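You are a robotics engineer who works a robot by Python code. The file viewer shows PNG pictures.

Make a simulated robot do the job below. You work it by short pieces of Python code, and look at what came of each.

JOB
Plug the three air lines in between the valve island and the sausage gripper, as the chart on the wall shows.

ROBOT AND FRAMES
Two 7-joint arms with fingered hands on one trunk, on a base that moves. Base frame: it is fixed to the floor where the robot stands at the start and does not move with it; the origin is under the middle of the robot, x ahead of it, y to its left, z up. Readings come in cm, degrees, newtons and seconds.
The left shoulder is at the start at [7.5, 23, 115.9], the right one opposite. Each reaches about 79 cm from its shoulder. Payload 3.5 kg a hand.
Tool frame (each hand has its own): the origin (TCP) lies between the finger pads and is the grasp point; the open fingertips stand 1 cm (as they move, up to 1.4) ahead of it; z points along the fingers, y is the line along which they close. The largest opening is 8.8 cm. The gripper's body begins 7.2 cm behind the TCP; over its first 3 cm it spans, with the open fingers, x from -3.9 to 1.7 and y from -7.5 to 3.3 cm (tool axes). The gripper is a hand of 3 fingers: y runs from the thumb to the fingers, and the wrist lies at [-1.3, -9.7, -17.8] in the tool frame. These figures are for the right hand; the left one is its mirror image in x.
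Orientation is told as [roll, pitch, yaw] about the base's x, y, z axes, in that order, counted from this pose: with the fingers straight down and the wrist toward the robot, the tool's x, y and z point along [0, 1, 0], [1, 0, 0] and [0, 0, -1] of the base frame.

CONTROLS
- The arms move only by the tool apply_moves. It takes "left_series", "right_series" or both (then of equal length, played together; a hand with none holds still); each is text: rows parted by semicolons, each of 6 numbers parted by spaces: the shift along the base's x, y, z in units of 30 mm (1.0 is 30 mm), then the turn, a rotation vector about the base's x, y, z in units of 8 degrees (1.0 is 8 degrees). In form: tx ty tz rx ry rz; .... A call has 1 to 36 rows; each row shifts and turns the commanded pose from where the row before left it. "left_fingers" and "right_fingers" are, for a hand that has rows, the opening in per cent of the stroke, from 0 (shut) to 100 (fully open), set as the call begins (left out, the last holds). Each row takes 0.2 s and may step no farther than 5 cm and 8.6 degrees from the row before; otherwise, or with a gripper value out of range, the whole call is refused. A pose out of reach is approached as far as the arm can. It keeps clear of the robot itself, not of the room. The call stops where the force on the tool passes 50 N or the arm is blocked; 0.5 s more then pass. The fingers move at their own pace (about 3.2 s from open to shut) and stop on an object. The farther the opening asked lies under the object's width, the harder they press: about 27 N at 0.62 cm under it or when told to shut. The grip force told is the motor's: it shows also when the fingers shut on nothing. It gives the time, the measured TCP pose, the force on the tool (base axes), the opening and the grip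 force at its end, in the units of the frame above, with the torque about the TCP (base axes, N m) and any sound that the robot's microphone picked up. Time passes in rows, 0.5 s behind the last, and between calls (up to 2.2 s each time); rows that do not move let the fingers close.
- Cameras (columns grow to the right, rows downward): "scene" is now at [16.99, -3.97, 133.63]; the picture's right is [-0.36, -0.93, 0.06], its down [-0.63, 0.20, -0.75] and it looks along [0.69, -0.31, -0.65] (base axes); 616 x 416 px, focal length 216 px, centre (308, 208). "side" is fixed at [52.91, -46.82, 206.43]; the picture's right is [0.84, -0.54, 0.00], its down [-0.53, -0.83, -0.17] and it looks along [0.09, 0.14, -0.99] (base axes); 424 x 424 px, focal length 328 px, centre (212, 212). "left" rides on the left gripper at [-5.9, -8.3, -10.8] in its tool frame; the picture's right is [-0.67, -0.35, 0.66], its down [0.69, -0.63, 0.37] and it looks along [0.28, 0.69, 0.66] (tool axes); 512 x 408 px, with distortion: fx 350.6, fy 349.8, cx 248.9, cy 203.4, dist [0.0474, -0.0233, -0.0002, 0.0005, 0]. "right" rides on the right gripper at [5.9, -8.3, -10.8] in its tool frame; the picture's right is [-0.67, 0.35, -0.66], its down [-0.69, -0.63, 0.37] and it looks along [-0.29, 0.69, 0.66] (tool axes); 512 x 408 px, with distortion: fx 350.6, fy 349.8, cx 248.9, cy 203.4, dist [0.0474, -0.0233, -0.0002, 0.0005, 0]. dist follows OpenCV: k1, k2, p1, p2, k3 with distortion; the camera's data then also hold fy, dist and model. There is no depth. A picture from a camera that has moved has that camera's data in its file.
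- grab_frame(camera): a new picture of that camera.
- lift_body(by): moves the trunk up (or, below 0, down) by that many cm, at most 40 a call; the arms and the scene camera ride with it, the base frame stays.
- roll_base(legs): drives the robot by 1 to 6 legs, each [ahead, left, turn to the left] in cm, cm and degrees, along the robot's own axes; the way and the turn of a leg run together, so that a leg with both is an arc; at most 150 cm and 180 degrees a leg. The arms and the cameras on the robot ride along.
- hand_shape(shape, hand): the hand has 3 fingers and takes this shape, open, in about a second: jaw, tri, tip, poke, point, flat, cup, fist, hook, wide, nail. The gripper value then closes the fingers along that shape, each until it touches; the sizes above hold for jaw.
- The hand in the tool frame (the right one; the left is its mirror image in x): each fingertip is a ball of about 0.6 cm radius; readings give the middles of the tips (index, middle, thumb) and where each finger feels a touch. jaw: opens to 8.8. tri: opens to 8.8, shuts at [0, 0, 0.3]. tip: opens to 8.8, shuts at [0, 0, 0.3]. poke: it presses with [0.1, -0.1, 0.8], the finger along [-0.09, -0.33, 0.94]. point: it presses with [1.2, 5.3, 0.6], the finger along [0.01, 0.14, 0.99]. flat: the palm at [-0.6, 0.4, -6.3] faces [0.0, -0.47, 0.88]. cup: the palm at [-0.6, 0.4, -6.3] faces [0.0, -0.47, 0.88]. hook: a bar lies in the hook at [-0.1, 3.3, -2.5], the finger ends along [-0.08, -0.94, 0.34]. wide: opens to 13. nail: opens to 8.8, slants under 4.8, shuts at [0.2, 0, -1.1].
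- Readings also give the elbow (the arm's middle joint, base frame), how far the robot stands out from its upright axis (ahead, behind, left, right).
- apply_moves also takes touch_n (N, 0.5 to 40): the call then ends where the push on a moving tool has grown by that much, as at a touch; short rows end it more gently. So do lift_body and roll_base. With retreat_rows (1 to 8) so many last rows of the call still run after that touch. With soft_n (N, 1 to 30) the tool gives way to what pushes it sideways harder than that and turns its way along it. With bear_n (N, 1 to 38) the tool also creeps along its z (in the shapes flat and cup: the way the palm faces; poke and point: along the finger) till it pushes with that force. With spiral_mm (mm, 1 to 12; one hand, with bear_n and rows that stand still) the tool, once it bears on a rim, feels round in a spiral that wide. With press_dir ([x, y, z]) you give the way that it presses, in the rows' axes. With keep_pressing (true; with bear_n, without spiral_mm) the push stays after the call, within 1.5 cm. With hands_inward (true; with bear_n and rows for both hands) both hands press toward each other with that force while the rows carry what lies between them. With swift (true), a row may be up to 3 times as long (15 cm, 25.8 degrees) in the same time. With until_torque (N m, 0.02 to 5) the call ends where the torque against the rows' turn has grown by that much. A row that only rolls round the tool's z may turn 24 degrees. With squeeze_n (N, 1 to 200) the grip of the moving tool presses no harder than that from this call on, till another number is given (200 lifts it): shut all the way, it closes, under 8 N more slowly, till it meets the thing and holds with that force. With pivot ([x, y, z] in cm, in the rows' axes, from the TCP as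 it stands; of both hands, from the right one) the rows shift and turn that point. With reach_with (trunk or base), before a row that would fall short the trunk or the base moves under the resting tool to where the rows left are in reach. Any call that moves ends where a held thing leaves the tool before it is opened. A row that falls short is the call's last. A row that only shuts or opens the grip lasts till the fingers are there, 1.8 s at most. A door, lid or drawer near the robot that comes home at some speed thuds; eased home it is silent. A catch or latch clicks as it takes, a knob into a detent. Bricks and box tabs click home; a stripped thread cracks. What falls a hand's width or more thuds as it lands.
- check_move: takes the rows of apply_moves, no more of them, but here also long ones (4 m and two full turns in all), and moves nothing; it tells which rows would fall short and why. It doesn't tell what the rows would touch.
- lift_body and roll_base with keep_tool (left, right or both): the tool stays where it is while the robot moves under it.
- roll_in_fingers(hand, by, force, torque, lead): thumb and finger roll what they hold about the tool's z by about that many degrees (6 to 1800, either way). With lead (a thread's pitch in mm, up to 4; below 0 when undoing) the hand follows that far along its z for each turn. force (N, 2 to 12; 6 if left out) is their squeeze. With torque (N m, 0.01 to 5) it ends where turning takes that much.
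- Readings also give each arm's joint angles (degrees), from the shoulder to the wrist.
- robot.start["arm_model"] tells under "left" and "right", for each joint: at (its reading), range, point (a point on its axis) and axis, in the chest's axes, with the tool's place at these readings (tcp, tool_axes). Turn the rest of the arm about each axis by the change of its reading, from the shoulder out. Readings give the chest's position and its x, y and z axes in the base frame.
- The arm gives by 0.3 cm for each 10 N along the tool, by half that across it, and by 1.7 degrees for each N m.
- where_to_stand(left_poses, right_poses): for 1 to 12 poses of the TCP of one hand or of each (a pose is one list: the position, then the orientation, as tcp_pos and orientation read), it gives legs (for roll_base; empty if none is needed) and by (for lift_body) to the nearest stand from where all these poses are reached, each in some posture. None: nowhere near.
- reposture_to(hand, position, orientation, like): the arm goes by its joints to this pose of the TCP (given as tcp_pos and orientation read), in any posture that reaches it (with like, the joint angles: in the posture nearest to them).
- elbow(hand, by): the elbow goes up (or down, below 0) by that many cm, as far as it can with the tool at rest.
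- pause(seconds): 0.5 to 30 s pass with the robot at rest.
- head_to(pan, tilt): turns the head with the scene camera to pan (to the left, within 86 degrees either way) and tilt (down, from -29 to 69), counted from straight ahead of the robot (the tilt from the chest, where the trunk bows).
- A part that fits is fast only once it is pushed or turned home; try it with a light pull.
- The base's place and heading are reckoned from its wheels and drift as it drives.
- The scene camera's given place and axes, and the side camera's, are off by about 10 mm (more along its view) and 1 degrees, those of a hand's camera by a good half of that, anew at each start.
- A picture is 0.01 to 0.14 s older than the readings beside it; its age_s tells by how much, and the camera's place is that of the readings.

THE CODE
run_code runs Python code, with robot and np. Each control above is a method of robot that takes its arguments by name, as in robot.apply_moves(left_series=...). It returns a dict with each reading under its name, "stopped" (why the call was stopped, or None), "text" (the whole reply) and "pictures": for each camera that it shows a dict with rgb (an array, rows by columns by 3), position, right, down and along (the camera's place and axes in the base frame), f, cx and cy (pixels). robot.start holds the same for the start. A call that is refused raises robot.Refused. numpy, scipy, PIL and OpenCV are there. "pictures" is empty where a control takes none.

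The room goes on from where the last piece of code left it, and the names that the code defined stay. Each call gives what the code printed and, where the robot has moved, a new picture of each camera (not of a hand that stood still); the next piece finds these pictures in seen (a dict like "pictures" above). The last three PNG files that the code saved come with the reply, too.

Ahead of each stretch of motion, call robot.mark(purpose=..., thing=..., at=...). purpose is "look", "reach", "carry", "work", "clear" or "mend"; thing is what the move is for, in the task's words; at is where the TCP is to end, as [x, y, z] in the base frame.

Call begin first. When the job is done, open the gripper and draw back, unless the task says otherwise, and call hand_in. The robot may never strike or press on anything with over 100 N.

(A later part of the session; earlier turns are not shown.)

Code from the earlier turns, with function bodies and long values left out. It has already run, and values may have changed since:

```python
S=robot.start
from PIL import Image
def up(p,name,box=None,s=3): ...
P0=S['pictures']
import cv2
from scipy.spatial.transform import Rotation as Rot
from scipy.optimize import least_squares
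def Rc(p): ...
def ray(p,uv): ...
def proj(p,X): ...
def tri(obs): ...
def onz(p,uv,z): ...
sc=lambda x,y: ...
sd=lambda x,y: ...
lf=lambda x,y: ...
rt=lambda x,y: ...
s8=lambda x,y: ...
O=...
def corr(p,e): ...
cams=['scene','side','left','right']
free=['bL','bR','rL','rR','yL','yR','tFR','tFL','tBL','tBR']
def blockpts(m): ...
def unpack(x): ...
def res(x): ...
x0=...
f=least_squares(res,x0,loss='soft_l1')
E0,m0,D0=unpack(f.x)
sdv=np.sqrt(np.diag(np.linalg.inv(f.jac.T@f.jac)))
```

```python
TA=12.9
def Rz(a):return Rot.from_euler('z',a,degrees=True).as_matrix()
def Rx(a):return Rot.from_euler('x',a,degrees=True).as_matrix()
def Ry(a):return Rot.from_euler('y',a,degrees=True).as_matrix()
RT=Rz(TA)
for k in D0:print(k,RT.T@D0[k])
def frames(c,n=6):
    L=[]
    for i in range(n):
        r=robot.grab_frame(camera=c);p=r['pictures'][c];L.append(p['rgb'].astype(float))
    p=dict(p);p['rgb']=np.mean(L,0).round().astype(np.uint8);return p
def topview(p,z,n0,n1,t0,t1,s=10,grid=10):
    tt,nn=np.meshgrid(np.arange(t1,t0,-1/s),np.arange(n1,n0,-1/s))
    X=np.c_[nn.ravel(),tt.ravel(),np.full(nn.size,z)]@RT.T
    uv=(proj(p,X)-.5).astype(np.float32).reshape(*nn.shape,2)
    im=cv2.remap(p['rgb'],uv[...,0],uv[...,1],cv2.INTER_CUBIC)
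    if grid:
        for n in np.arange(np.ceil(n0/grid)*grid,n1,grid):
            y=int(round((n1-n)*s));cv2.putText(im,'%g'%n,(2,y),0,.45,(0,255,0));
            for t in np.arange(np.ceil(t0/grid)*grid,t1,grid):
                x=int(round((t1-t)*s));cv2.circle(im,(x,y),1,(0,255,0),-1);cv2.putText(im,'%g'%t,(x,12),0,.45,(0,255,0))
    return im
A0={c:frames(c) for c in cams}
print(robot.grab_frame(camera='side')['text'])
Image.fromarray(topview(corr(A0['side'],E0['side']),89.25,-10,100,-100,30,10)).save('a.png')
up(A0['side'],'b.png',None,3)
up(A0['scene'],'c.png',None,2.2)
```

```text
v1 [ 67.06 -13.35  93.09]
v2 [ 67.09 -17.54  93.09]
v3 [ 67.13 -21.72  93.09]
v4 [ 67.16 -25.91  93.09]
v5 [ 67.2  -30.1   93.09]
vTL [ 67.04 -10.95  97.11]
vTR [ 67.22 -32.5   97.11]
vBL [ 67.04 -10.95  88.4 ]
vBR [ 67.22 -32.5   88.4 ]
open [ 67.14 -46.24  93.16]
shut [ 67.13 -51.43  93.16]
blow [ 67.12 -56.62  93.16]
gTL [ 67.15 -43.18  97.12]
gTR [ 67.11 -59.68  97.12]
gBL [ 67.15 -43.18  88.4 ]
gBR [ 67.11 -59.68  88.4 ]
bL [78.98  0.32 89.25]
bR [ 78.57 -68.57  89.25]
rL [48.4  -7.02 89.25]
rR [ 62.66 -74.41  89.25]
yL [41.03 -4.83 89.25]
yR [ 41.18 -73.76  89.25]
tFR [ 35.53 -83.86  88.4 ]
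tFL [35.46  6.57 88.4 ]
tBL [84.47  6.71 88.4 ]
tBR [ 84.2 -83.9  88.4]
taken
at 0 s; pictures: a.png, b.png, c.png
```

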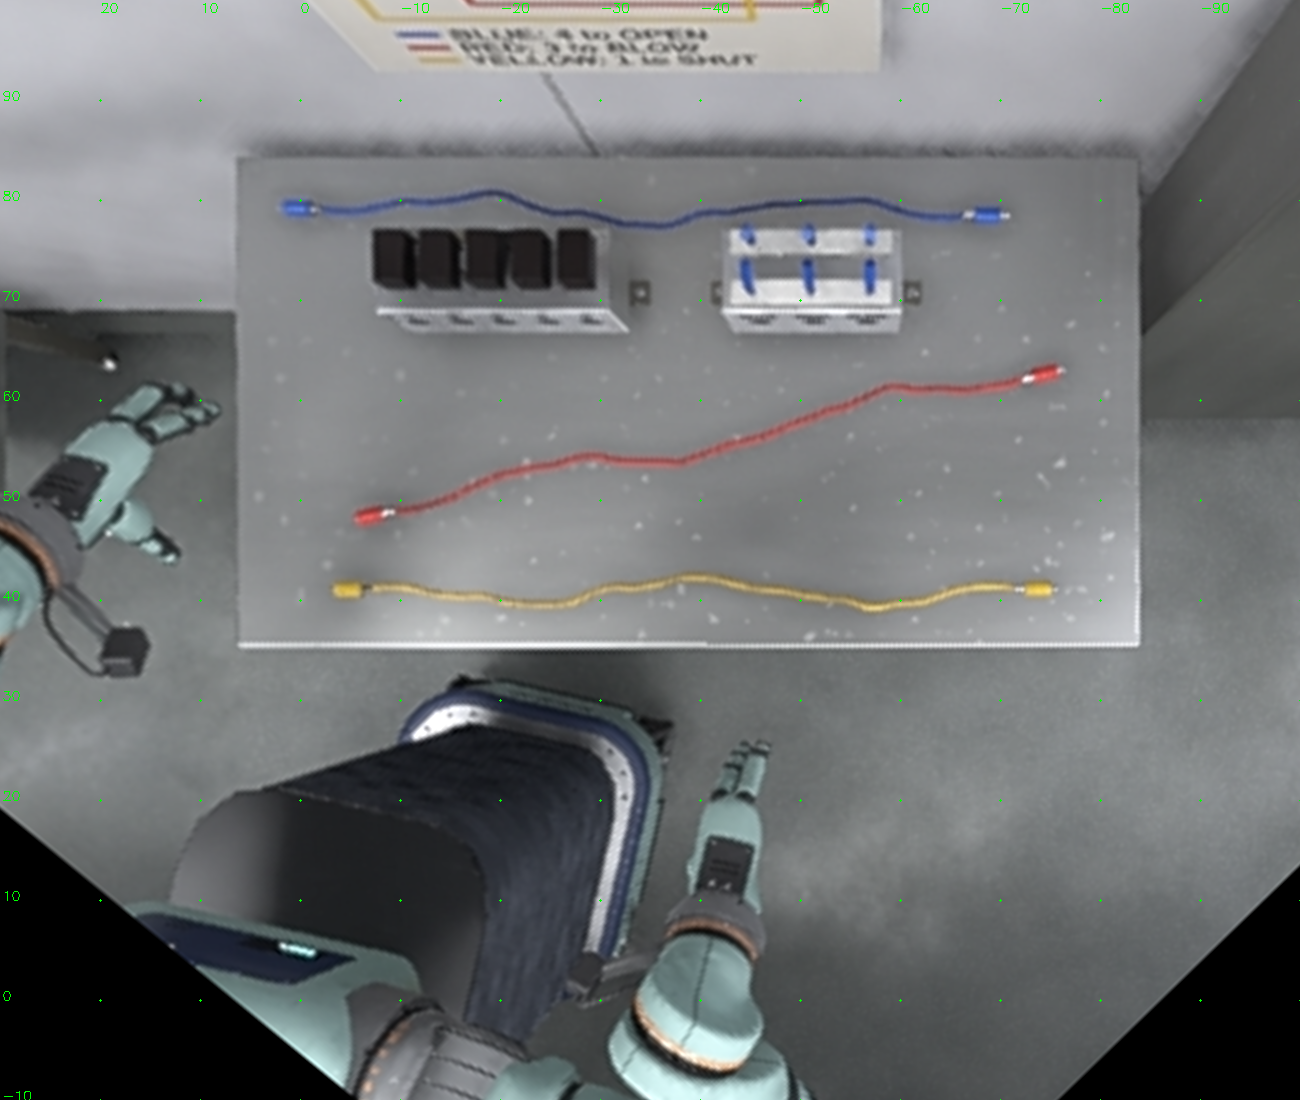

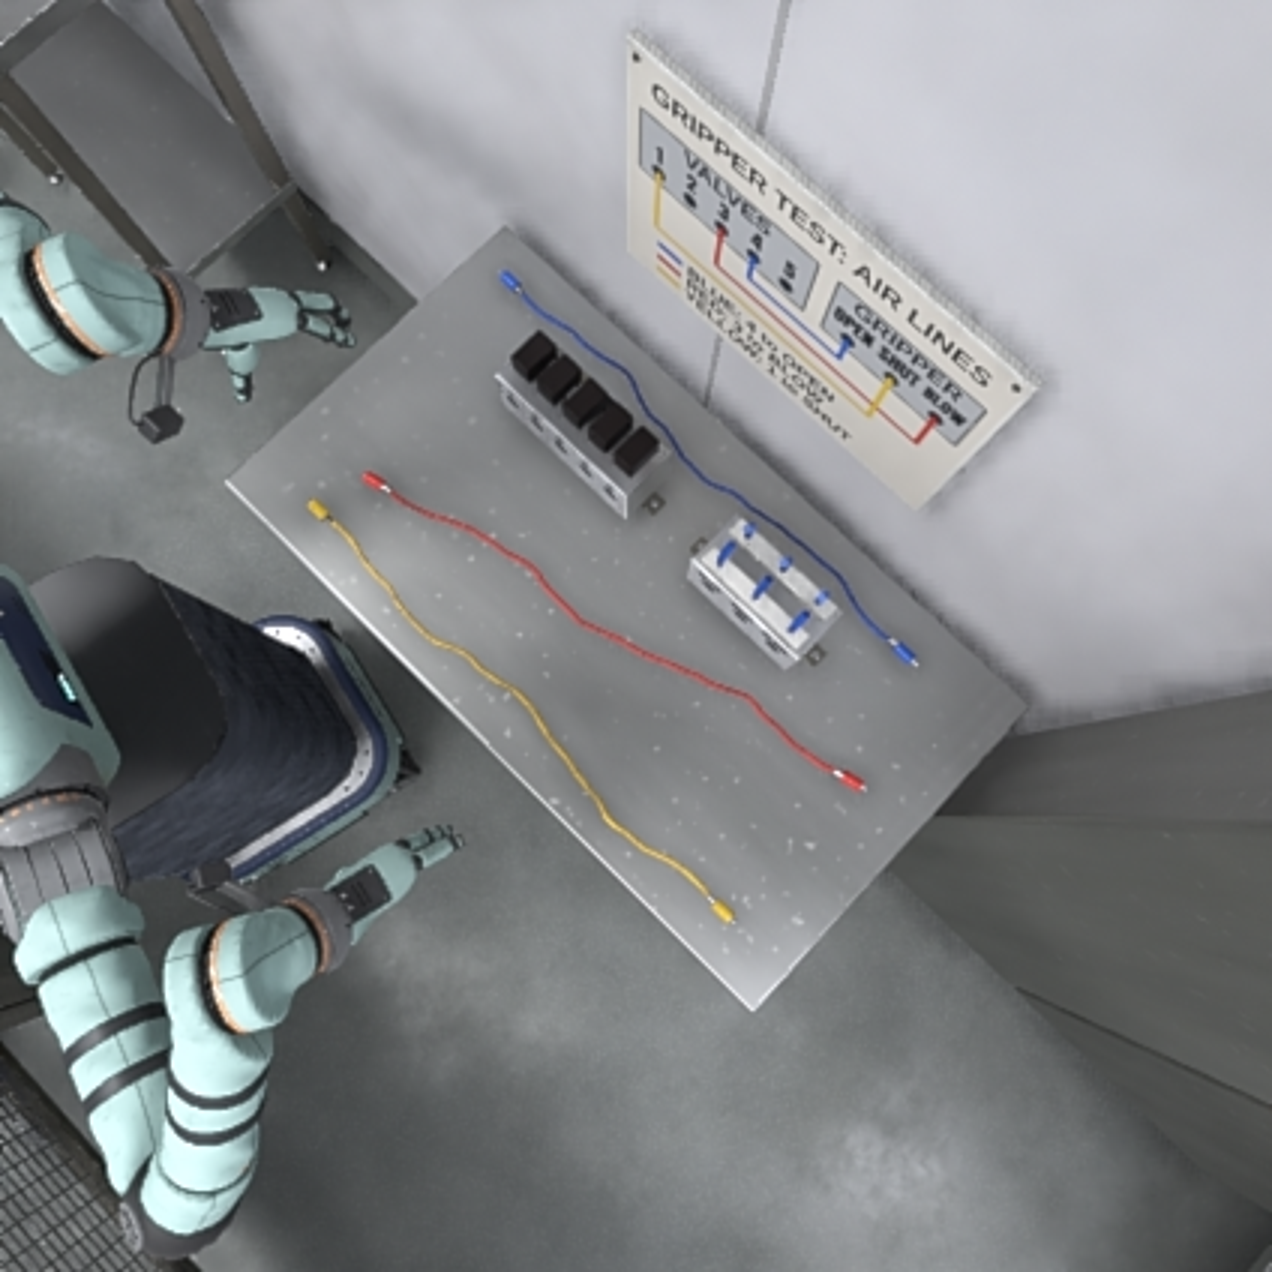

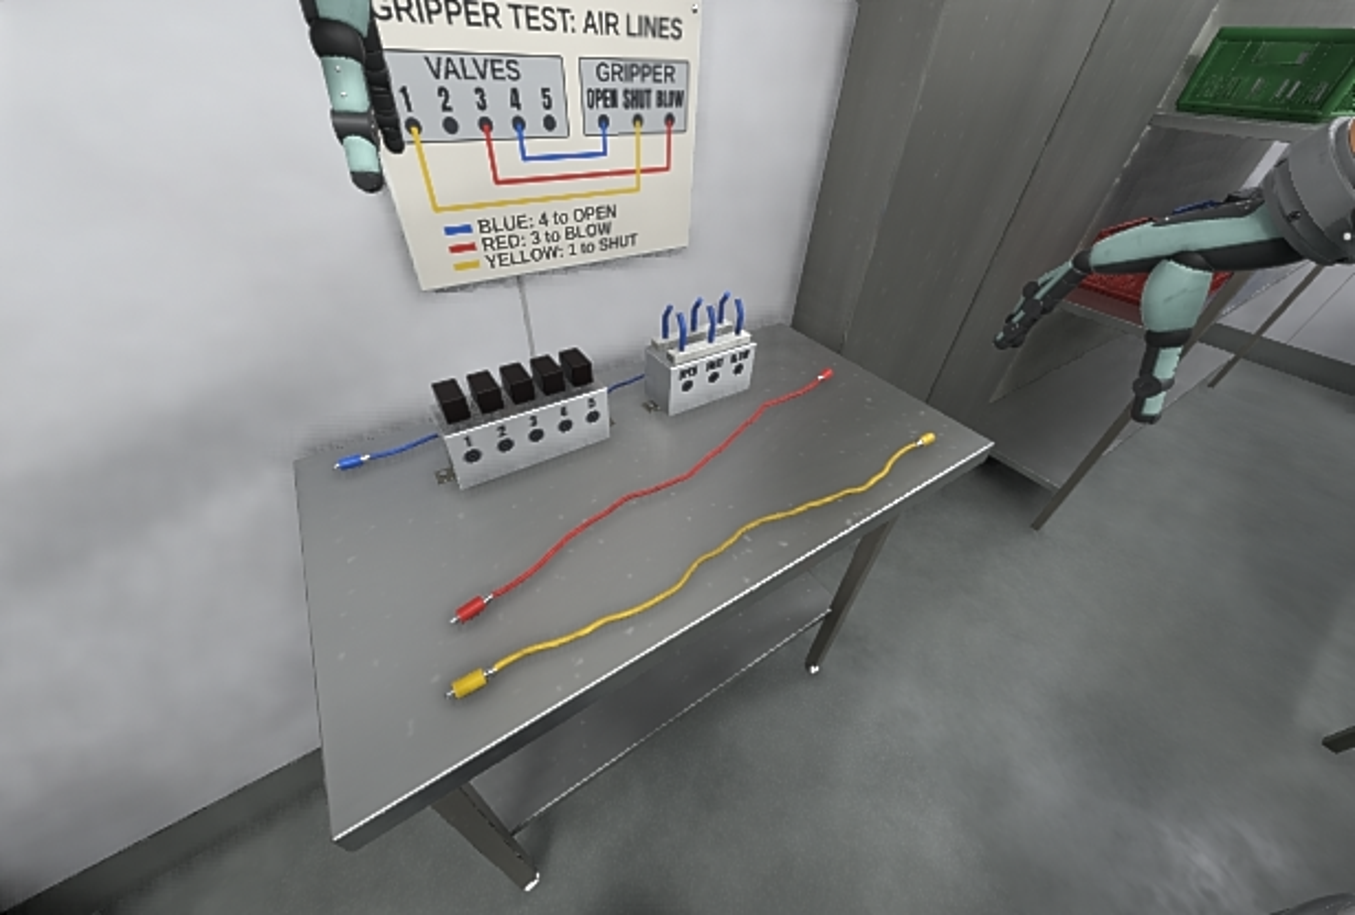

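```python
ps=corr(A0['scene'],E0['scene']);pd=corr(A0['side'],E0['side'])
for nm,uv in dict(rackleg=(1035,528),rackleg2=(1212,386),legR=(1325,744),tlegR=(814,670),tlegL=(530,886),corner=(1330,900),wall=(160,905)).items():
    print(nm,RT.T@onz(ps,np.array(uv)/2.2,0))
for nm,uv,z in [('cab1',(1015,738),0),('cab2',(930,818),0),('wall',(410,305),0),('wall10',(415,298),10),('grate',(0,1090),0),('grate2',(130,1270),0),('basefr',(400,765),25),('basefl',(320,622),25),('wheel',(420,770),5),('trunkfr',(228,720),85),('trunkfl',(135,563),85),('trunkfr',(228,720),70),('trunkfl',(135,563),70)]:
    X=onz(pd,np.array(uv)/3,z);print(nm,X,RT.T@X)
R0=np.array([[0,1,0],[1,0,0],[0,0,-1.]]).T
def ori2R(o):return Rot.from_euler('xyz',o,degrees=True).as_matrix()@R0
def R2ori(R):return Rot.from_matrix(R@R0.T).as_euler('xyz',degrees=True)
AM=S['arm_model']
def fk(h,q,full=False):
    m=AM[h];R=np.eye(3);t=np.zeros(3);pts=[]
    for i in range(7):
        p=np.array(m['point'][i]);Ri=Rot.from_rotvec(np.radians(q[i]-m['at'][i])*np.array(m['axis'][i])).as_matrix()
        pts.append(R@p+t)
        t=R@(p-Ri@p)+t;R=R@Ri
    P=R@np.array(m['tcp'])+t;Rt=R@np.array(m['tool_axes']).T
    return (P,Rt,pts) if full else (P,Rt)
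def ik(h,P,R,cp,cR,q0):
    Pc=cR.T@(P-cp);Rcc=cR.T@R;lo,hi=np.array(AM[h]['range']).T
    def f(q):
        p,r=fk(h,q);return np.r_[p-Pc,Rot.from_matrix(r@Rcc.T).as_rotvec()*30,(q-q0)*.0005]
    s=least_squares(f,np.clip(q0,lo+1,hi-1),bounds=(lo,hi));return s.x,np.linalg.norm(s.fun[:6])
def Rg(h,yaw,tilt):  # yaw in table frame; tilt leans the hand away from the pin
    return RT@Rz(yaw)@Rx(tilt if h=='left' else -tilt)@R0
def T2B(n,t,z):return RT@np.array([n,t,z],float)
def pose(P,R):return list(map(float,np.r_[P,R2ori(R)]))
for tilt in (15,25):
    L=[pose(D0['bL'],Rg('left',0,tilt)),pose(D0['bL']+[0,0,28],Rg('left',0,tilt)),pose(D0['rL'],Rg('left',12,tilt)),pose(D0['yL'],Rg('left',0,tilt))]+[pose(D0[k],Rg('left',-90,tilt)) for k in('v1','v4')]
    Rr=[pose(D0['bR'],Rg('right',0,tilt)),pose(D0['bR']+[0,0,28],Rg('right',0,tilt)),pose(D0['rR'],Rg('right',12,tilt)),pose(D0['yR'],Rg('right',0,tilt))]+[pose(D0[k],Rg('right',90,tilt)) for k in('open','blow')]
    print(RT.T@Rg('right',90,tilt),RT.T@Rg('left',-90,tilt))
    print(robot.where_to_stand(left_poses=L,right_poses=Rr)['text'])
```

```text
rackleg [  36.71 -193.95    0.  ]
rackleg2 [  36.77 -397.92    0.  ]
legR [ -45.05 -183.14    0.  ]
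tlegR [ 43.56 -80.78   0.  ]
tlegL [43.32  3.28  0.  ]
corner [ -53.   -139.32    0.  ]
wall [80.53 65.1   0.  ]
cab1 [130.11 -78.67   0.  ] [ 109.27 -105.74    0.  ]
cab2 [105.35 -82.42   0.  ] [  84.29 -103.86    0.  ]
wall [72.92 74.46  0.  ] [87.71 56.3   0.  ]
wall10 [73.72 69.41 10.  ] [87.36 51.2  10.  ]
grate [-79.44 -25.92   0.  ] [-83.22  -7.53   0.  ]
grate2 [-73.14 -68.45   0.  ] [-86.58 -50.4    0.  ]
basefr [ 22.85 -17.68  25.  ] [ 18.32 -22.34  25.  ]
basefl [23.74 13.43 25.  ] [26.14  7.79 25.  ]
wheel [ 22.37 -17.52   5.  ] [ 17.89 -22.07   5.  ]
trunkfr [ 17.95 -11.13  85.  ] [ 15.01 -14.86  85.  ]
trunkfl [17.65 12.76 85.  ] [20.05  8.5  85.  ]
trunkfr [13.57 -6.71 70.  ] [11.72 -9.57 70.  ]
trunkfl [13.22 20.12 70.  ] [17.38 16.66 70.  ]
[[-0.97  0.    0.26]
 [ 0.    1.   -0.  ]
 [-0.26  0.   -0.97]] [[ 0.97  0.    0.26]
 [ 0.   -1.    0.  ]
 [ 0.26  0.   -0.97]]
legs: None
by: None
[[-0.91  0.    0.42]
 [ 0.    1.   -0.  ]
 [-0.42  0.   -0.91]] [[ 0.91  0.    0.42]
 [ 0.   -1.    0.  ]
 [ 0.42  0.   -0.91]]
legs: [[22.5, -22.5, 0.0], [0.0, 0.0, 15.0]]
by: 10.0
at 0 s; pictures: scene, side
```

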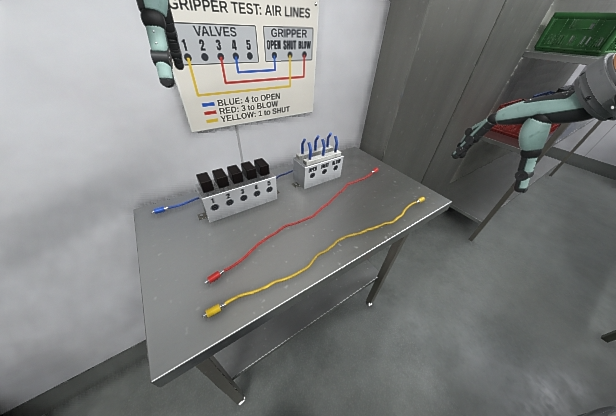

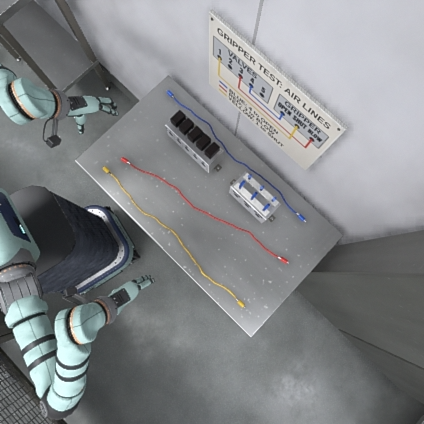

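```python
cp0=np.array(S['chest position']);cR0=np.array(S['chest axes']).T
for h in('left','right'):
    p,r=fk(h,S[h+'_joint angles']);print(cR0@p+cp0,R2ori(cR0@r))
def chest(n,t,dz=0,yaw=0): return T2B(n,t,dz)+RT@Rz(yaw)@cp0,RT@Rz(yaw)@cR0
rng=np.random.default_rng(0)
def sols(h,P,R,cp,cR,N=14):
    lo,hi=np.array(AM[h]['range']).T;out=[];be=9e9
    for i in range(N):
        q0=rng.uniform(lo,hi);q0[5]=-abs(q0[5])
        q,e=ik(h,P,R,cp,cR,q0);be=min(be,e)
        if e<.1:
            el=RT.T@(cR@fk(h,q,True)[2][3]+cp);out.append((np.minimum(q-lo,hi-q).min(),q,el))
    out.sort(key=lambda a:-a[0]);return out,be
import time;t0=time.time()
for dz in(0,10):
  cp,cR=chest(13,-36,dz)
  for nm,P,yaw in[('bR',D0['bR'],0),('bRup',D0['bR']+[0,0,26],0),('yR',D0['yR'],0),('open',D0['open'],90),('blow',D0['blow'],90)]:
    o,be=sols('right',P,Rg('right',yaw,20),cp,cR,10)
    print(dz,nm,round(be,2),len(o))
    for a in o[:3]:print('    ',round(a[0]),a[1].round(),a[2].round())
print(time.time()-t0)
```

```text
[ 49.37  -0.35 128.84] [ 0.01 -0.14  0.04]
[ 33.36 -40.57 118.17] [-0.03 -0.04  0.  ]
0 bR 0.0 8
     51 [ 92.  61. -96.  80.  73. -64.  69.] [ 46. -77. 116.]
     24 [  94.   60.  -99.   80. -140.   62. -144.] [ 46. -77. 117.]
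     21 [ 109.   55. -126.   80. -126.   47. -130.] [ 47. -73. 122.]
0 bRup 0.0 8
     54 [  96.   60.  -52.   71.   92. -110.   55.] [ 46. -76. 120.]
     46 [  90.   55.  -38.   71.   87. -118.   55.] [ 47. -75. 118.]
     33 [ 130.   63. -114.   71.  112.  -75.   48.] [ 42. -74. 131.]
0 yR 4.71 0
0 open 0.0 6
     43 [ 58.  46. -35. 101. 101. -83. -21.] [ 43. -76. 101.]
     43 [ 64.  52. -45. 101. 103. -72. -23.] [ 44. -77. 105.]
     42 [ 85.  62. -76. 102. -94.  47. 125.] [ 45. -78. 115.]
0 blow 0.0 8
     45 [  45.   44.  -11.   99.  109. -103.  -28.] [ 39. -77.  97.]
     45 [ 49.  55. -24.  99. 112. -87. -33.] [ 39. -81. 102.]
     30 [ 90.  76. -90. 101. 134. -42. -60.] [ 40. -83. 119.]
10 bR 0.0 7
     68 [ 57.  45. -49.  71.  48. -74.  55.] [ 43. -76. 110.]
     44 [ 46.  21.  -4.  70.  24. -83.  28.] [ 41. -67. 102.]
     32 [  91.   50. -115.   71.   65.  -47.   79.] [ 48. -73. 124.]
10 bRup 0.0 7
     55 [  77.   55.  -38.   80.   78. -109.   57.] [ 46. -77. 122.]
     34 [  72.   11.   25.   79.   22. -124.   19.] [ 49. -60. 112.]
     28 [  76.    5.   34.   80.   11. -119.   10.] [ 49. -56. 113.]
10 yR 0.0 1
     0 [ 170.  127.  141.  141.  150.   78. -123.] [ 19. -89. 123.]
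10 open 0.0 7
     49 [ 42.  29. -23.  95.  87. -88. -33.] [ 39. -71. 102.]
     49 [ 45.  35. -29.  95.  89. -81. -33.] [ 40. -73. 104.]
     37 [  96.   54. -110.   96.  121.  -16.  -54.] [ 47. -74. 127.]
10 blow 0.0 6
     38 [ 75.  69. -85.  95. 126. -35. -66.] [ 41. -82. 122.]
     5 [ 112.   -8.  142.   94.  -27. -105. -136.] [ 48. -46. 125.]
     1 [  88.  -22.  104.   95.   17. -136.  -99.] [ 45. -44. 114.]
12.438693284988403
at 0 s; pictures: none, as the robot has not moved
```

```python
def ikm(h,P,R,cp,cR,q0,w=.02,elz=None):
    Pc=cR.T@(P-cp);Rcc=cR.T@R;lo,hi=np.array(AM[h]['range']).T;mid=(lo+hi)/2;hw=(hi-lo)/2
    def f(q):
        p,r=fk(h,q);return np.r_[p-Pc,Rot.from_matrix(r@Rcc.T).as_rotvec()*30,w*5*((q-mid)/hw)**3]
    s=least_squares(f,np.clip(q0,lo+1,hi-1),bounds=(lo,hi),max_nfev=60);return s.x,np.linalg.norm(s.fun[:6])
qR=np.array([57,45,-49,71,48,-74,55.])
for dz in(0,10,20):
 for n in(0,4,8):
  cp,cR=chest(n,-36,dz);print('dz',dz,'n',n)
  for nm,P,yaw in[('bR',D0['bR'],0),('bRup',D0['bR']+[0,0,28],0),('yR',D0['yR'],0),('open',D0['open'],90),('blow',D0['blow'],90)]:
    q,e=ikm('right',P,Rg('right',yaw,20),cp,cR,qR);print('   ',nm,round(e,2),q.round(),(RT.T@(cR@fk('right',q,True)[2][3]+cp)).round())
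```

```text
dz 0 n 0
    bR 2.16 [ 86.  25. -37.  11.  47. -55.  18.] [ 38. -62. 110.]
    bRup 4.17 [110.  31. -26.  11.  50. -82.  16.] [ 37. -61. 124.]
    yR 0.0 [ 14.  82. -15. 136.  64. -95.  78.] [ 12. -90. 108.]
    open 0.0 [ 78.  36. -47.  56. 114. -76. -49.] [ 36. -68. 108.]
    blow 0.0 [ 75.  46. -47.  55. 124. -80. -59.] [ 34. -73. 108.]
dz 0 n 4
    bR 0.0 [ 77.  34. -43.  37.  54. -70.  33.] [ 40. -67. 107.]
    bRup 1.0 [111.  32. -30.  11.  56. -87.  18.] [ 41. -61. 125.]
    yR 0.0 [  1.  86.  -6. 143.  62. -93.  81.] [ 12. -90. 110.]
    open 0.0 [ 71.  40. -42.  73. 108. -78. -39.] [ 39. -71. 105.]
    blow 0.0 [ 69.  53. -45.  72. 122. -77. -51.] [ 36. -77. 107.]
dz 0 n 8
    bR 0.0 [ 71.  45. -48.  60.  59. -79.  47.] [ 42. -73. 106.]
    bRup 0.0 [ 100.   45.  -40.   45.   77. -106.   38.] [ 44. -69. 121.]
    yR 0.93 [-66. 110.  46. 144.  50. -74.  97.] [ 18. -88. 122.]
    open 0.0 [ 66.  45. -41.  87. 105. -77. -31.] [ 41. -74. 104.]
    blow 0.0 [ 65.  60. -46.  86. 120. -72. -47.] [ 37. -80. 108.]
dz 10 n 0
    bR 4.08 [ 78.  23. -46.  11.  47. -43.  21.] [ 37. -62. 115.]
    bRup 2.28 [101.  29. -26.  11.  47. -74.  16.] [ 38. -61. 129.]
    yR 0.0 [ 12.  73. -29. 127.  43. -85.  77.] [ 11. -88. 112.]
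    open 0.0 [ 74.  31. -55.  47. 116. -63. -64.] [ 36. -66. 114.]
    blow 0.0 [ 69.  39. -48.  45. 122. -72. -73.] [ 34. -71. 114.]
dz 10 n 4
    bR 0.6 [ 77.  22. -45.  11.  48. -46.  22.] [ 41. -62. 115.]
    bRup 0.0 [ 93.  36. -33.  34.  60. -90.  29.] [ 42. -66. 126.]
    yR 0.0 [ -2.  67. -18. 133.  40. -88.  72.] [ 10. -88. 110.]
    open 0.0 [ 67.  38. -54.  66. 108. -61. -52.] [ 38. -71. 113.]
    blow 0.0 [ 64.  49. -52.  65. 120. -65. -65.] [ 35. -76. 114.]
dz 10 n 8
    bR 0.0 [ 64.  36. -45.  48.  46. -65.  42.] [ 41. -70. 111.]
    bRup 0.0 [ 88.  49. -46.  59.  76. -98.  46.] [ 43. -73. 125.]
    yR 0.0 [-12.  66. -13. 139.  35. -87.  72.] [ 10. -87. 110.]
    open 0.0 [ 60.  41. -48.  81.  99. -64. -42.] [ 39. -73. 111.]
    blow 0.0 [ 58.  55. -51.  80. 116. -61. -59.] [ 37. -79. 114.]
dz 20 n 0
    bR 7.42 [ 72.  21. -69.  11.  56. -31.  30.] [ 35. -62. 121.]
    bRup 1.66 [ 93.  27. -32.  11.  48. -64.  17.] [ 38. -62. 134.]
    yR 0.0 [ 16.  65. -45. 113.  25. -73.  80.] [ 12. -86. 119.]
    open 0.27 [ 75.  15. -67.  11. 140. -59. -95.] [ 36. -58. 122.]
    blow 0.47 [  72.   24.  -64.   11.  146.  -67. -101.] [ 35. -63. 122.]
dz 20 n 4
    bR 4.04 [ 70.  21. -63.  11.  51. -33.  30.] [ 39. -62. 120.]
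    bRup 0.0 [ 82.  37. -38.  41.  57. -82.  33.] [ 41. -68. 130.]
    yR 0.0 [ 13.  70. -50. 119.  21. -74.  88.] [ 15. -87. 121.]
    open 0.0 [ 63.  29. -55.  50. 110. -53. -71.] [ 37. -67. 119.]
    blow 0.0 [ 58.  37. -47.  48. 117. -62. -81.] [ 35. -72. 118.]
dz 20 n 8
    bR 0.7 [ 69.  20. -63.  11.  52. -35.  30.] [ 43. -62. 120.]
    bRup 0.0 [ 76.  47. -44.  63.  66. -90.  47.] [ 42. -74. 129.]
    yR 0.0 [  7.  73. -51. 124.  16. -75.  93.] [ 17. -88. 122.]
    open 0.0 [ 56.  35. -53.  67.  99. -52. -59.] [ 39. -71. 117.]
    blow 0.0 [ 52.  45. -51.  66. 114. -55. -74.] [ 36. -76. 118.]
at 0 s; pictures: none, as the robot has not moved
```

```python
def crop(p,c,r,s,pts=None,lines=None):
    x0,y0=int(round(c[0]-r)),int(round(c[1]-r))
    im=np.array(Image.fromarray(p['rgb']).crop((x0,y0,x0+2*r,y0+2*r)).resize((int(2*r*s),int(2*r*s)),Image.BICUBIC))
    if pts is not None:
        for u in np.atleast_2d(proj(p,pts)):
            cv2.circle(im,tuple(int(v) for v in((u-[x0,y0])*s*16)),2*16,(255,0,255),-1,cv2.LINE_AA,4)
    if lines is not None:
        for L in lines:
            u=((proj(p,L)-[x0,y0])*s*16).astype(np.int32);cv2.polylines(im,[u],False,(0,255,0),1,cv2.LINE_AA,4)
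    return im,(x0,y0)
def tp(r,h):return np.array(r[h+'_tcp_pos']),ori2R(r[h+'_orientation'])
def boxlines(c,R,hs):
    L=[]
    for ax in range(3):
        o=[i for i in range(3) if i!=ax]
        for a in(-1,1):
            for b in(-1,1):
                v=np.zeros((2,3));v[:,o[0]]=a;v[:,o[1]]=b;v[:,ax]=[-1,1];L.append(c+(v*hs)@R.T)
    return L
ims=[]
for h in('left','right'):
    P,R=tp(S,h);pts=np.r_[[P],P+np.array(S[h+'_fingertips'])@R.T,[P0[h]['position']]]
    c=P0[h]['position']-P0[h]['along']*1.3
    im,o=crop(pd,proj(pd,P+R@[0,-4,-8]),55,7,pts,boxlines(c,Rc(P0[h]),np.array([1.2,1.2,1.2])));ims.append(im)
Image.fromarray(np.hstack(ims)).save('a.png')
ims=[]
for h in('left','right'):
    P,R=tp(S,h);pts=np.r_[[P],P+np.array(S[h+'_fingertips'])@R.T]
    im,o=crop(ps,proj(ps,P+R@[0,-2,-5]),70,5.5,pts);ims.append(im)
Image.fromarray(np.hstack(ims)).save('b.png')
```

```text
at 0 s; pictures: a.png, b.png
```

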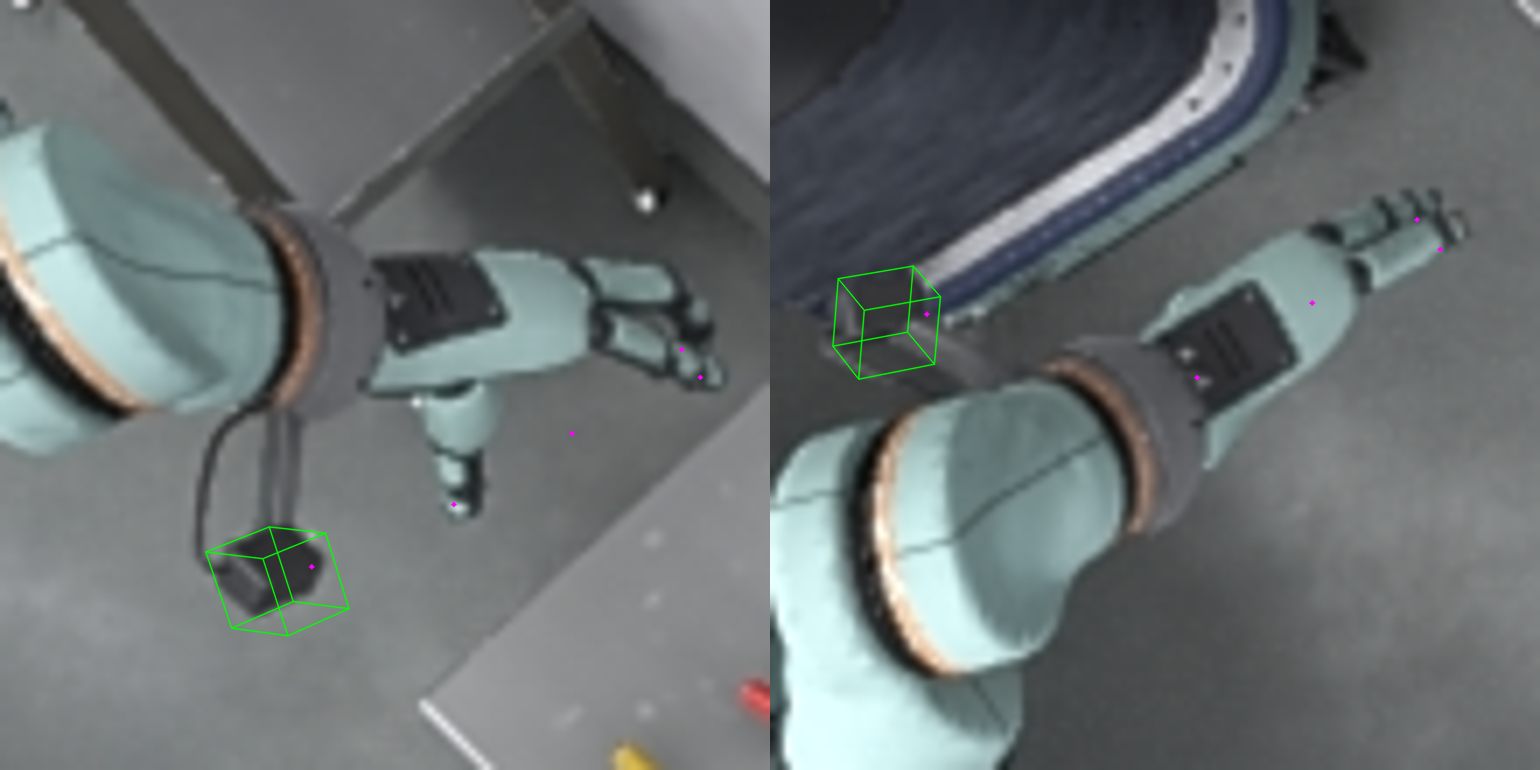

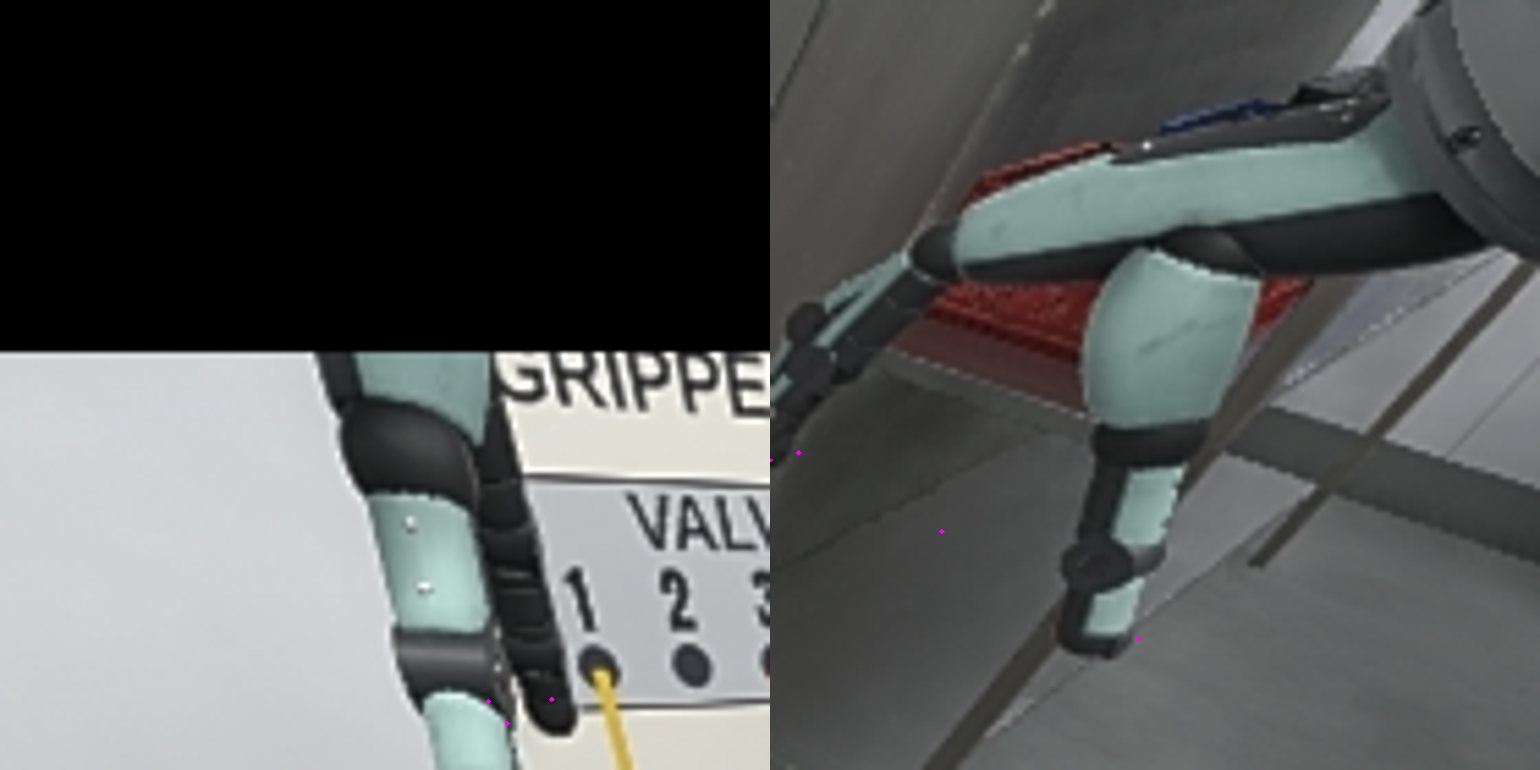

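```python
robot.mark(purpose='reach',thing='blue air line',at=[float(v) for v in D0['bL']])
r=robot.lift_body(by=10);print(r['text'])
```

```text
time_s: 1.8
left_tcp_pos: [49.73, -0.45, 138.49]
left_orientation: [0.2, 0.0, 0.1]
left_wrist_force: [-0.4, -0.1, 0.9]
left_ft_torque: [-0.01, 0.02, 0.03]
left_width: 8.75
left_gripper_force: 0.1
left_shape: jaw
left_fingertips: [[-0.47, 5.0, 0.23], [0.87, 4.97, 0.27], [-0.03, -4.93, 0.12]]
left_joint angles: [133.6, 38.0, -82.4, 70.1, 131.4, -107.3, 95.4]
left_elbow: [26.4, 24.69, 147.25]
right_tcp_pos: [33.59, -40.75, 127.85]
right_orientation: [-0.1, 0.0, 0.2]
right_wrist_force: [0.5, 0.9, 0.3]
right_ft_torque: [-0.04, 0.02, -0.03]
right_width: 8.77
right_gripper_force: 0.1
right_shape: jaw
right_fingertips: [[0.51, 4.85, 0.24], [-0.91, 5.01, 0.28], [0.01, -5.02, 0.1]]
right_joint angles: [-17.4, 97.7, 61.9, 116.6, 134.5, -109.7, 65.3]
right_elbow: [3.03, -53.89, 129.83]
trunk travel left (down, up): [-31.0, 14.4]
robot x, y, heading: [-0.02, -0.01, -0.1]
stands out: [56.1, 23.0, 31.0, 60.7]
chest position: [-1.06, -0.22, 123.42]
chest axes: [[0.9982, 0.0001, -0.0594], [0.0, 1.0, 0.0016], [0.0594, -0.0016, 0.9982]]
head pan, tilt: [-21.6, 32.3]
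at 2 s; pictures: scene, right, left, side
```

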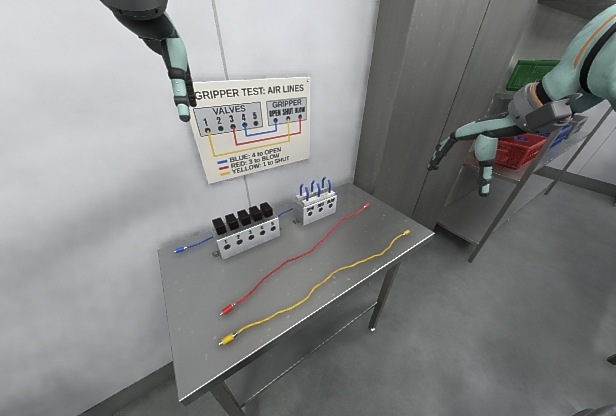

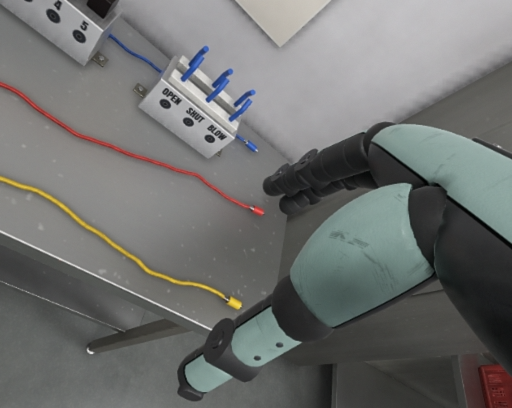

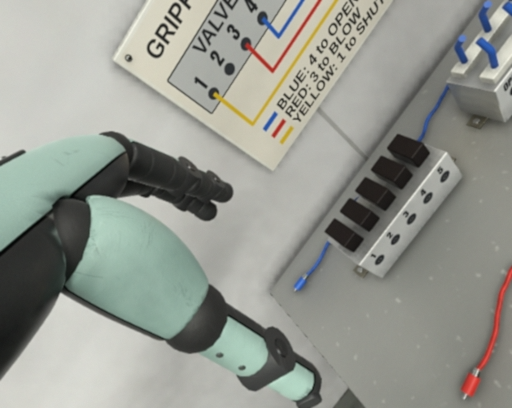

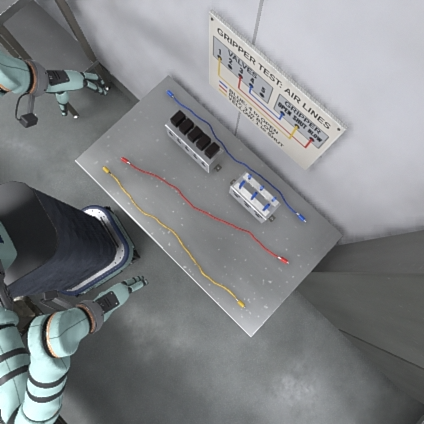

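```python
r1=r;A1={c:frames(c) for c in cams}
cp0=np.array(r['chest position']);cR0=np.array(r['chest axes']).T
qL=qR*np.array([1,1,1,1,1,1,1])
for n in(9,11,13):
  cp,cR=chest(n,-35.5,0);print('n',n)
  for h,s,lst in[('right',1,[('bR',0,8),('yR',0,18),('rR',12,18),('open',90,8),('blow',90,18)]),('left',-1,[('bL',0,10),('yL',0,18),('rL',12,18),('v4',-90,10),('v1',-90,18)])]:
   for nm,yaw,tl in lst:
    q,e=ikm(h,D0[nm],Rg(h,yaw,tl),cp,cR,qR);print('   ',nm,round(e,2),q.round(),(RT.T@(cR@fk(h,q,True)[2][3]+cp)).round())
    if nm[0]=='y':
      q,e=ikm(h,D0[nm]+[0,0,7],Rg(h,yaw,tl),cp,cR,qR);print('   ',nm,'up',round(e,2),q.round())
```

```text
n 9
    bR 0.0 [ 65.  29. -43.  25.  61. -50.  20.] [ 41. -67. 114.]
    yR 0.0 [ -4.  79. -28. 135.  36. -79.  82.] [ 12. -89. 116.]
    yR up 0.0 [-10.  82.  -9. 142.  52. -86.  79.]
    rR 0.0 [ 37.  65. -47.  92.  53. -59.  44.] [ 27. -84. 113.]
    open 0.0 [ 62.  32. -49.  58. 115. -77. -47.] [ 40. -68. 113.]
    blow 0.0 [ 55.  48. -50.  68. 119. -68. -62.] [ 36. -76. 113.]
    bL 0.26 [ 71.  27. -59.  11.  79. -42.   8.] [ 42.  -7. 116.]
    yL 0.0 [   6.   65.  -39.  140.   39. -103.   89.] [ 16.  15. 109.]
    yL up 1.43 [  -2.   16.   -0.  144.   44. -129.   45.]
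    rL 0.0 [  25.   55.  -46.  125.   52. -118.  104.] [ 24.  11. 107.]
    v4 0.0 [ 62.  32. -49.  60. 112. -74. -47.] [ 40.  -3. 112.]
    v1 0.0 [ 54.  48. -47.  68. 119. -69. -63.] [ 36.   6. 113.]
n 11
    bR 0.0 [ 58.  35. -42.  43.  57. -57.  32.] [ 41. -71. 112.]
    yR 0.0 [-11.  78. -23. 138.  34. -79.  81.] [ 12. -89. 116.]
    yR up 0.5 [-18.  73.  -0. 144.  53. -90.  71.]
    rR 0.0 [ 33.  66. -44.  97.  51. -61.  46.] [ 27. -85. 113.]
    open 0.0 [ 60.  36. -50.  66. 113. -75. -43.] [ 41. -70. 112.]
    blow 0.0 [ 52.  51. -49.  76. 116. -66. -59.] [ 37. -78. 113.]
    bL 0.0 [ 60.  36. -45.  37.  60. -53.  26.] [ 41.  -1. 113.]
    yL 0.0 [   7.   69.  -44.  143.   37. -103.   95.] [ 18.  16. 111.]
    yL up 3.04 [  -4.   16.   -0.  144.   43. -128.   44.]
    rL 0.0 [  22.   55.  -45.  129.   52. -121.  106.] [ 25.  11. 106.]
    v4 0.0 [ 59.  35. -49.  68. 110. -74. -42.] [ 41.  -1. 112.]
    v1 0.0 [ 53.  53. -51.  75. 119. -65. -61.] [ 36.   7. 114.]
n 13
    bR 0.0 [ 54.  40. -42.  54.  56. -61.  38.] [ 41. -73. 111.]
    yR 0.0 [-16.  80. -22. 140.  30. -79.  83.] [ 13. -89. 117.]
    yR up 1.79 [-25.  86.  -0. 144.  48. -78.  78.]
    rR 0.0 [ 29.  68. -42. 102.  50. -62.  48.] [ 28. -86. 113.]
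    open 0.0 [ 57.  38. -48.  74. 110. -76. -39.] [ 42. -72. 111.]
    blow 0.0 [ 51.  54. -50.  82. 115. -63. -56.] [ 37. -79. 114.]
    bL 0.0 [ 56.  41. -46.  50.  59. -57.  34.] [ 41.   2. 112.]
    yL 0.01 [ -21.   14.   -5.  144.   23. -100.   32.] [ 5. -5. 96.]
    yL up 4.61 [  -6.   15.   -0.  144.   41. -125.   42.]
    rL 0.0 [  19.   55.  -44.  133.   51. -123.  107.] [ 25.  12. 106.]
    v4 0.0 [ 57.  38. -51.  76. 108. -71. -39.] [ 42.   1. 112.]
    v1 0.0 [ 49.  54. -47.  82. 115. -66. -57.] [ 37.   9. 113.]
at 2 s; pictures: none, as the robot has not moved
```

```python
tg=T2B(11.5,-36,0);v=Rz(-6.5)@tg/np.sinc(6.5/180);print(tg,v)
r=robot.roll_base(legs=[[float(v[0]),float(v[1]),13.0]]);print(r['stopped'])
r=robot.head_to(pan=0,tilt=44);print(r['text'])
r2=r;A2={c:frames(c) for c in cams}
```

```text
[ 19.25 -32.52   0.  ] [ 15.47 -34.57   0.  ]
None
time_s: 5.6
left_tcp_pos: [67.49, -21.33, 138.64]
left_orientation: [0.2, -0.1, 13.7]
left_wrist_force: [0.1, 1.6, 0.7]
left_ft_torque: [0.04, 0.0, 0.03]
left_width: 8.75
left_gripper_force: 0.0
left_shape: jaw
left_fingertips: [[-0.47, 5.0, 0.23], [0.87, 4.97, 0.27], [-0.03, -4.93, 0.12]]
left_joint angles: [133.7, 38.2, -82.4, 70.4, 131.5, -107.3, 95.6]
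left_elbow: [39.07, -2.21, 147.35]
right_tcp_pos: [61.2, -64.26, 128.03]
right_orientation: [0.0, -0.1, 13.6]
right_wrist_force: [0.3, 0.2, -0.6]
right_ft_torque: [0.01, 0.02, 0.06]
right_width: 8.77
right_gripper_force: 0.0
right_shape: jaw
right_fingertips: [[0.51, 4.85, 0.24], [-0.91, 5.01, 0.28], [0.01, -5.02, 0.1]]
right_joint angles: [-17.4, 97.7, 62.0, 116.6, 134.5, -109.8, 65.5]
right_elbow: [34.63, -83.73, 129.66]
trunk travel left (down, up): [-31.0, 14.5]
robot x, y, heading: [19.35, -32.89, 13.7]
stands out: [55.9, 24.4, 31.1, 60.7]
chest position: [18.26, -32.93, 123.4]
chest axes: [[0.9705, 0.2337, -0.059], [-0.234, 0.9722, 0.0016], [0.0577, 0.0122, 0.9983]]
head pan, tilt: [0.0, 44.0]
at 6 s; pictures: scene, right, left, side
```

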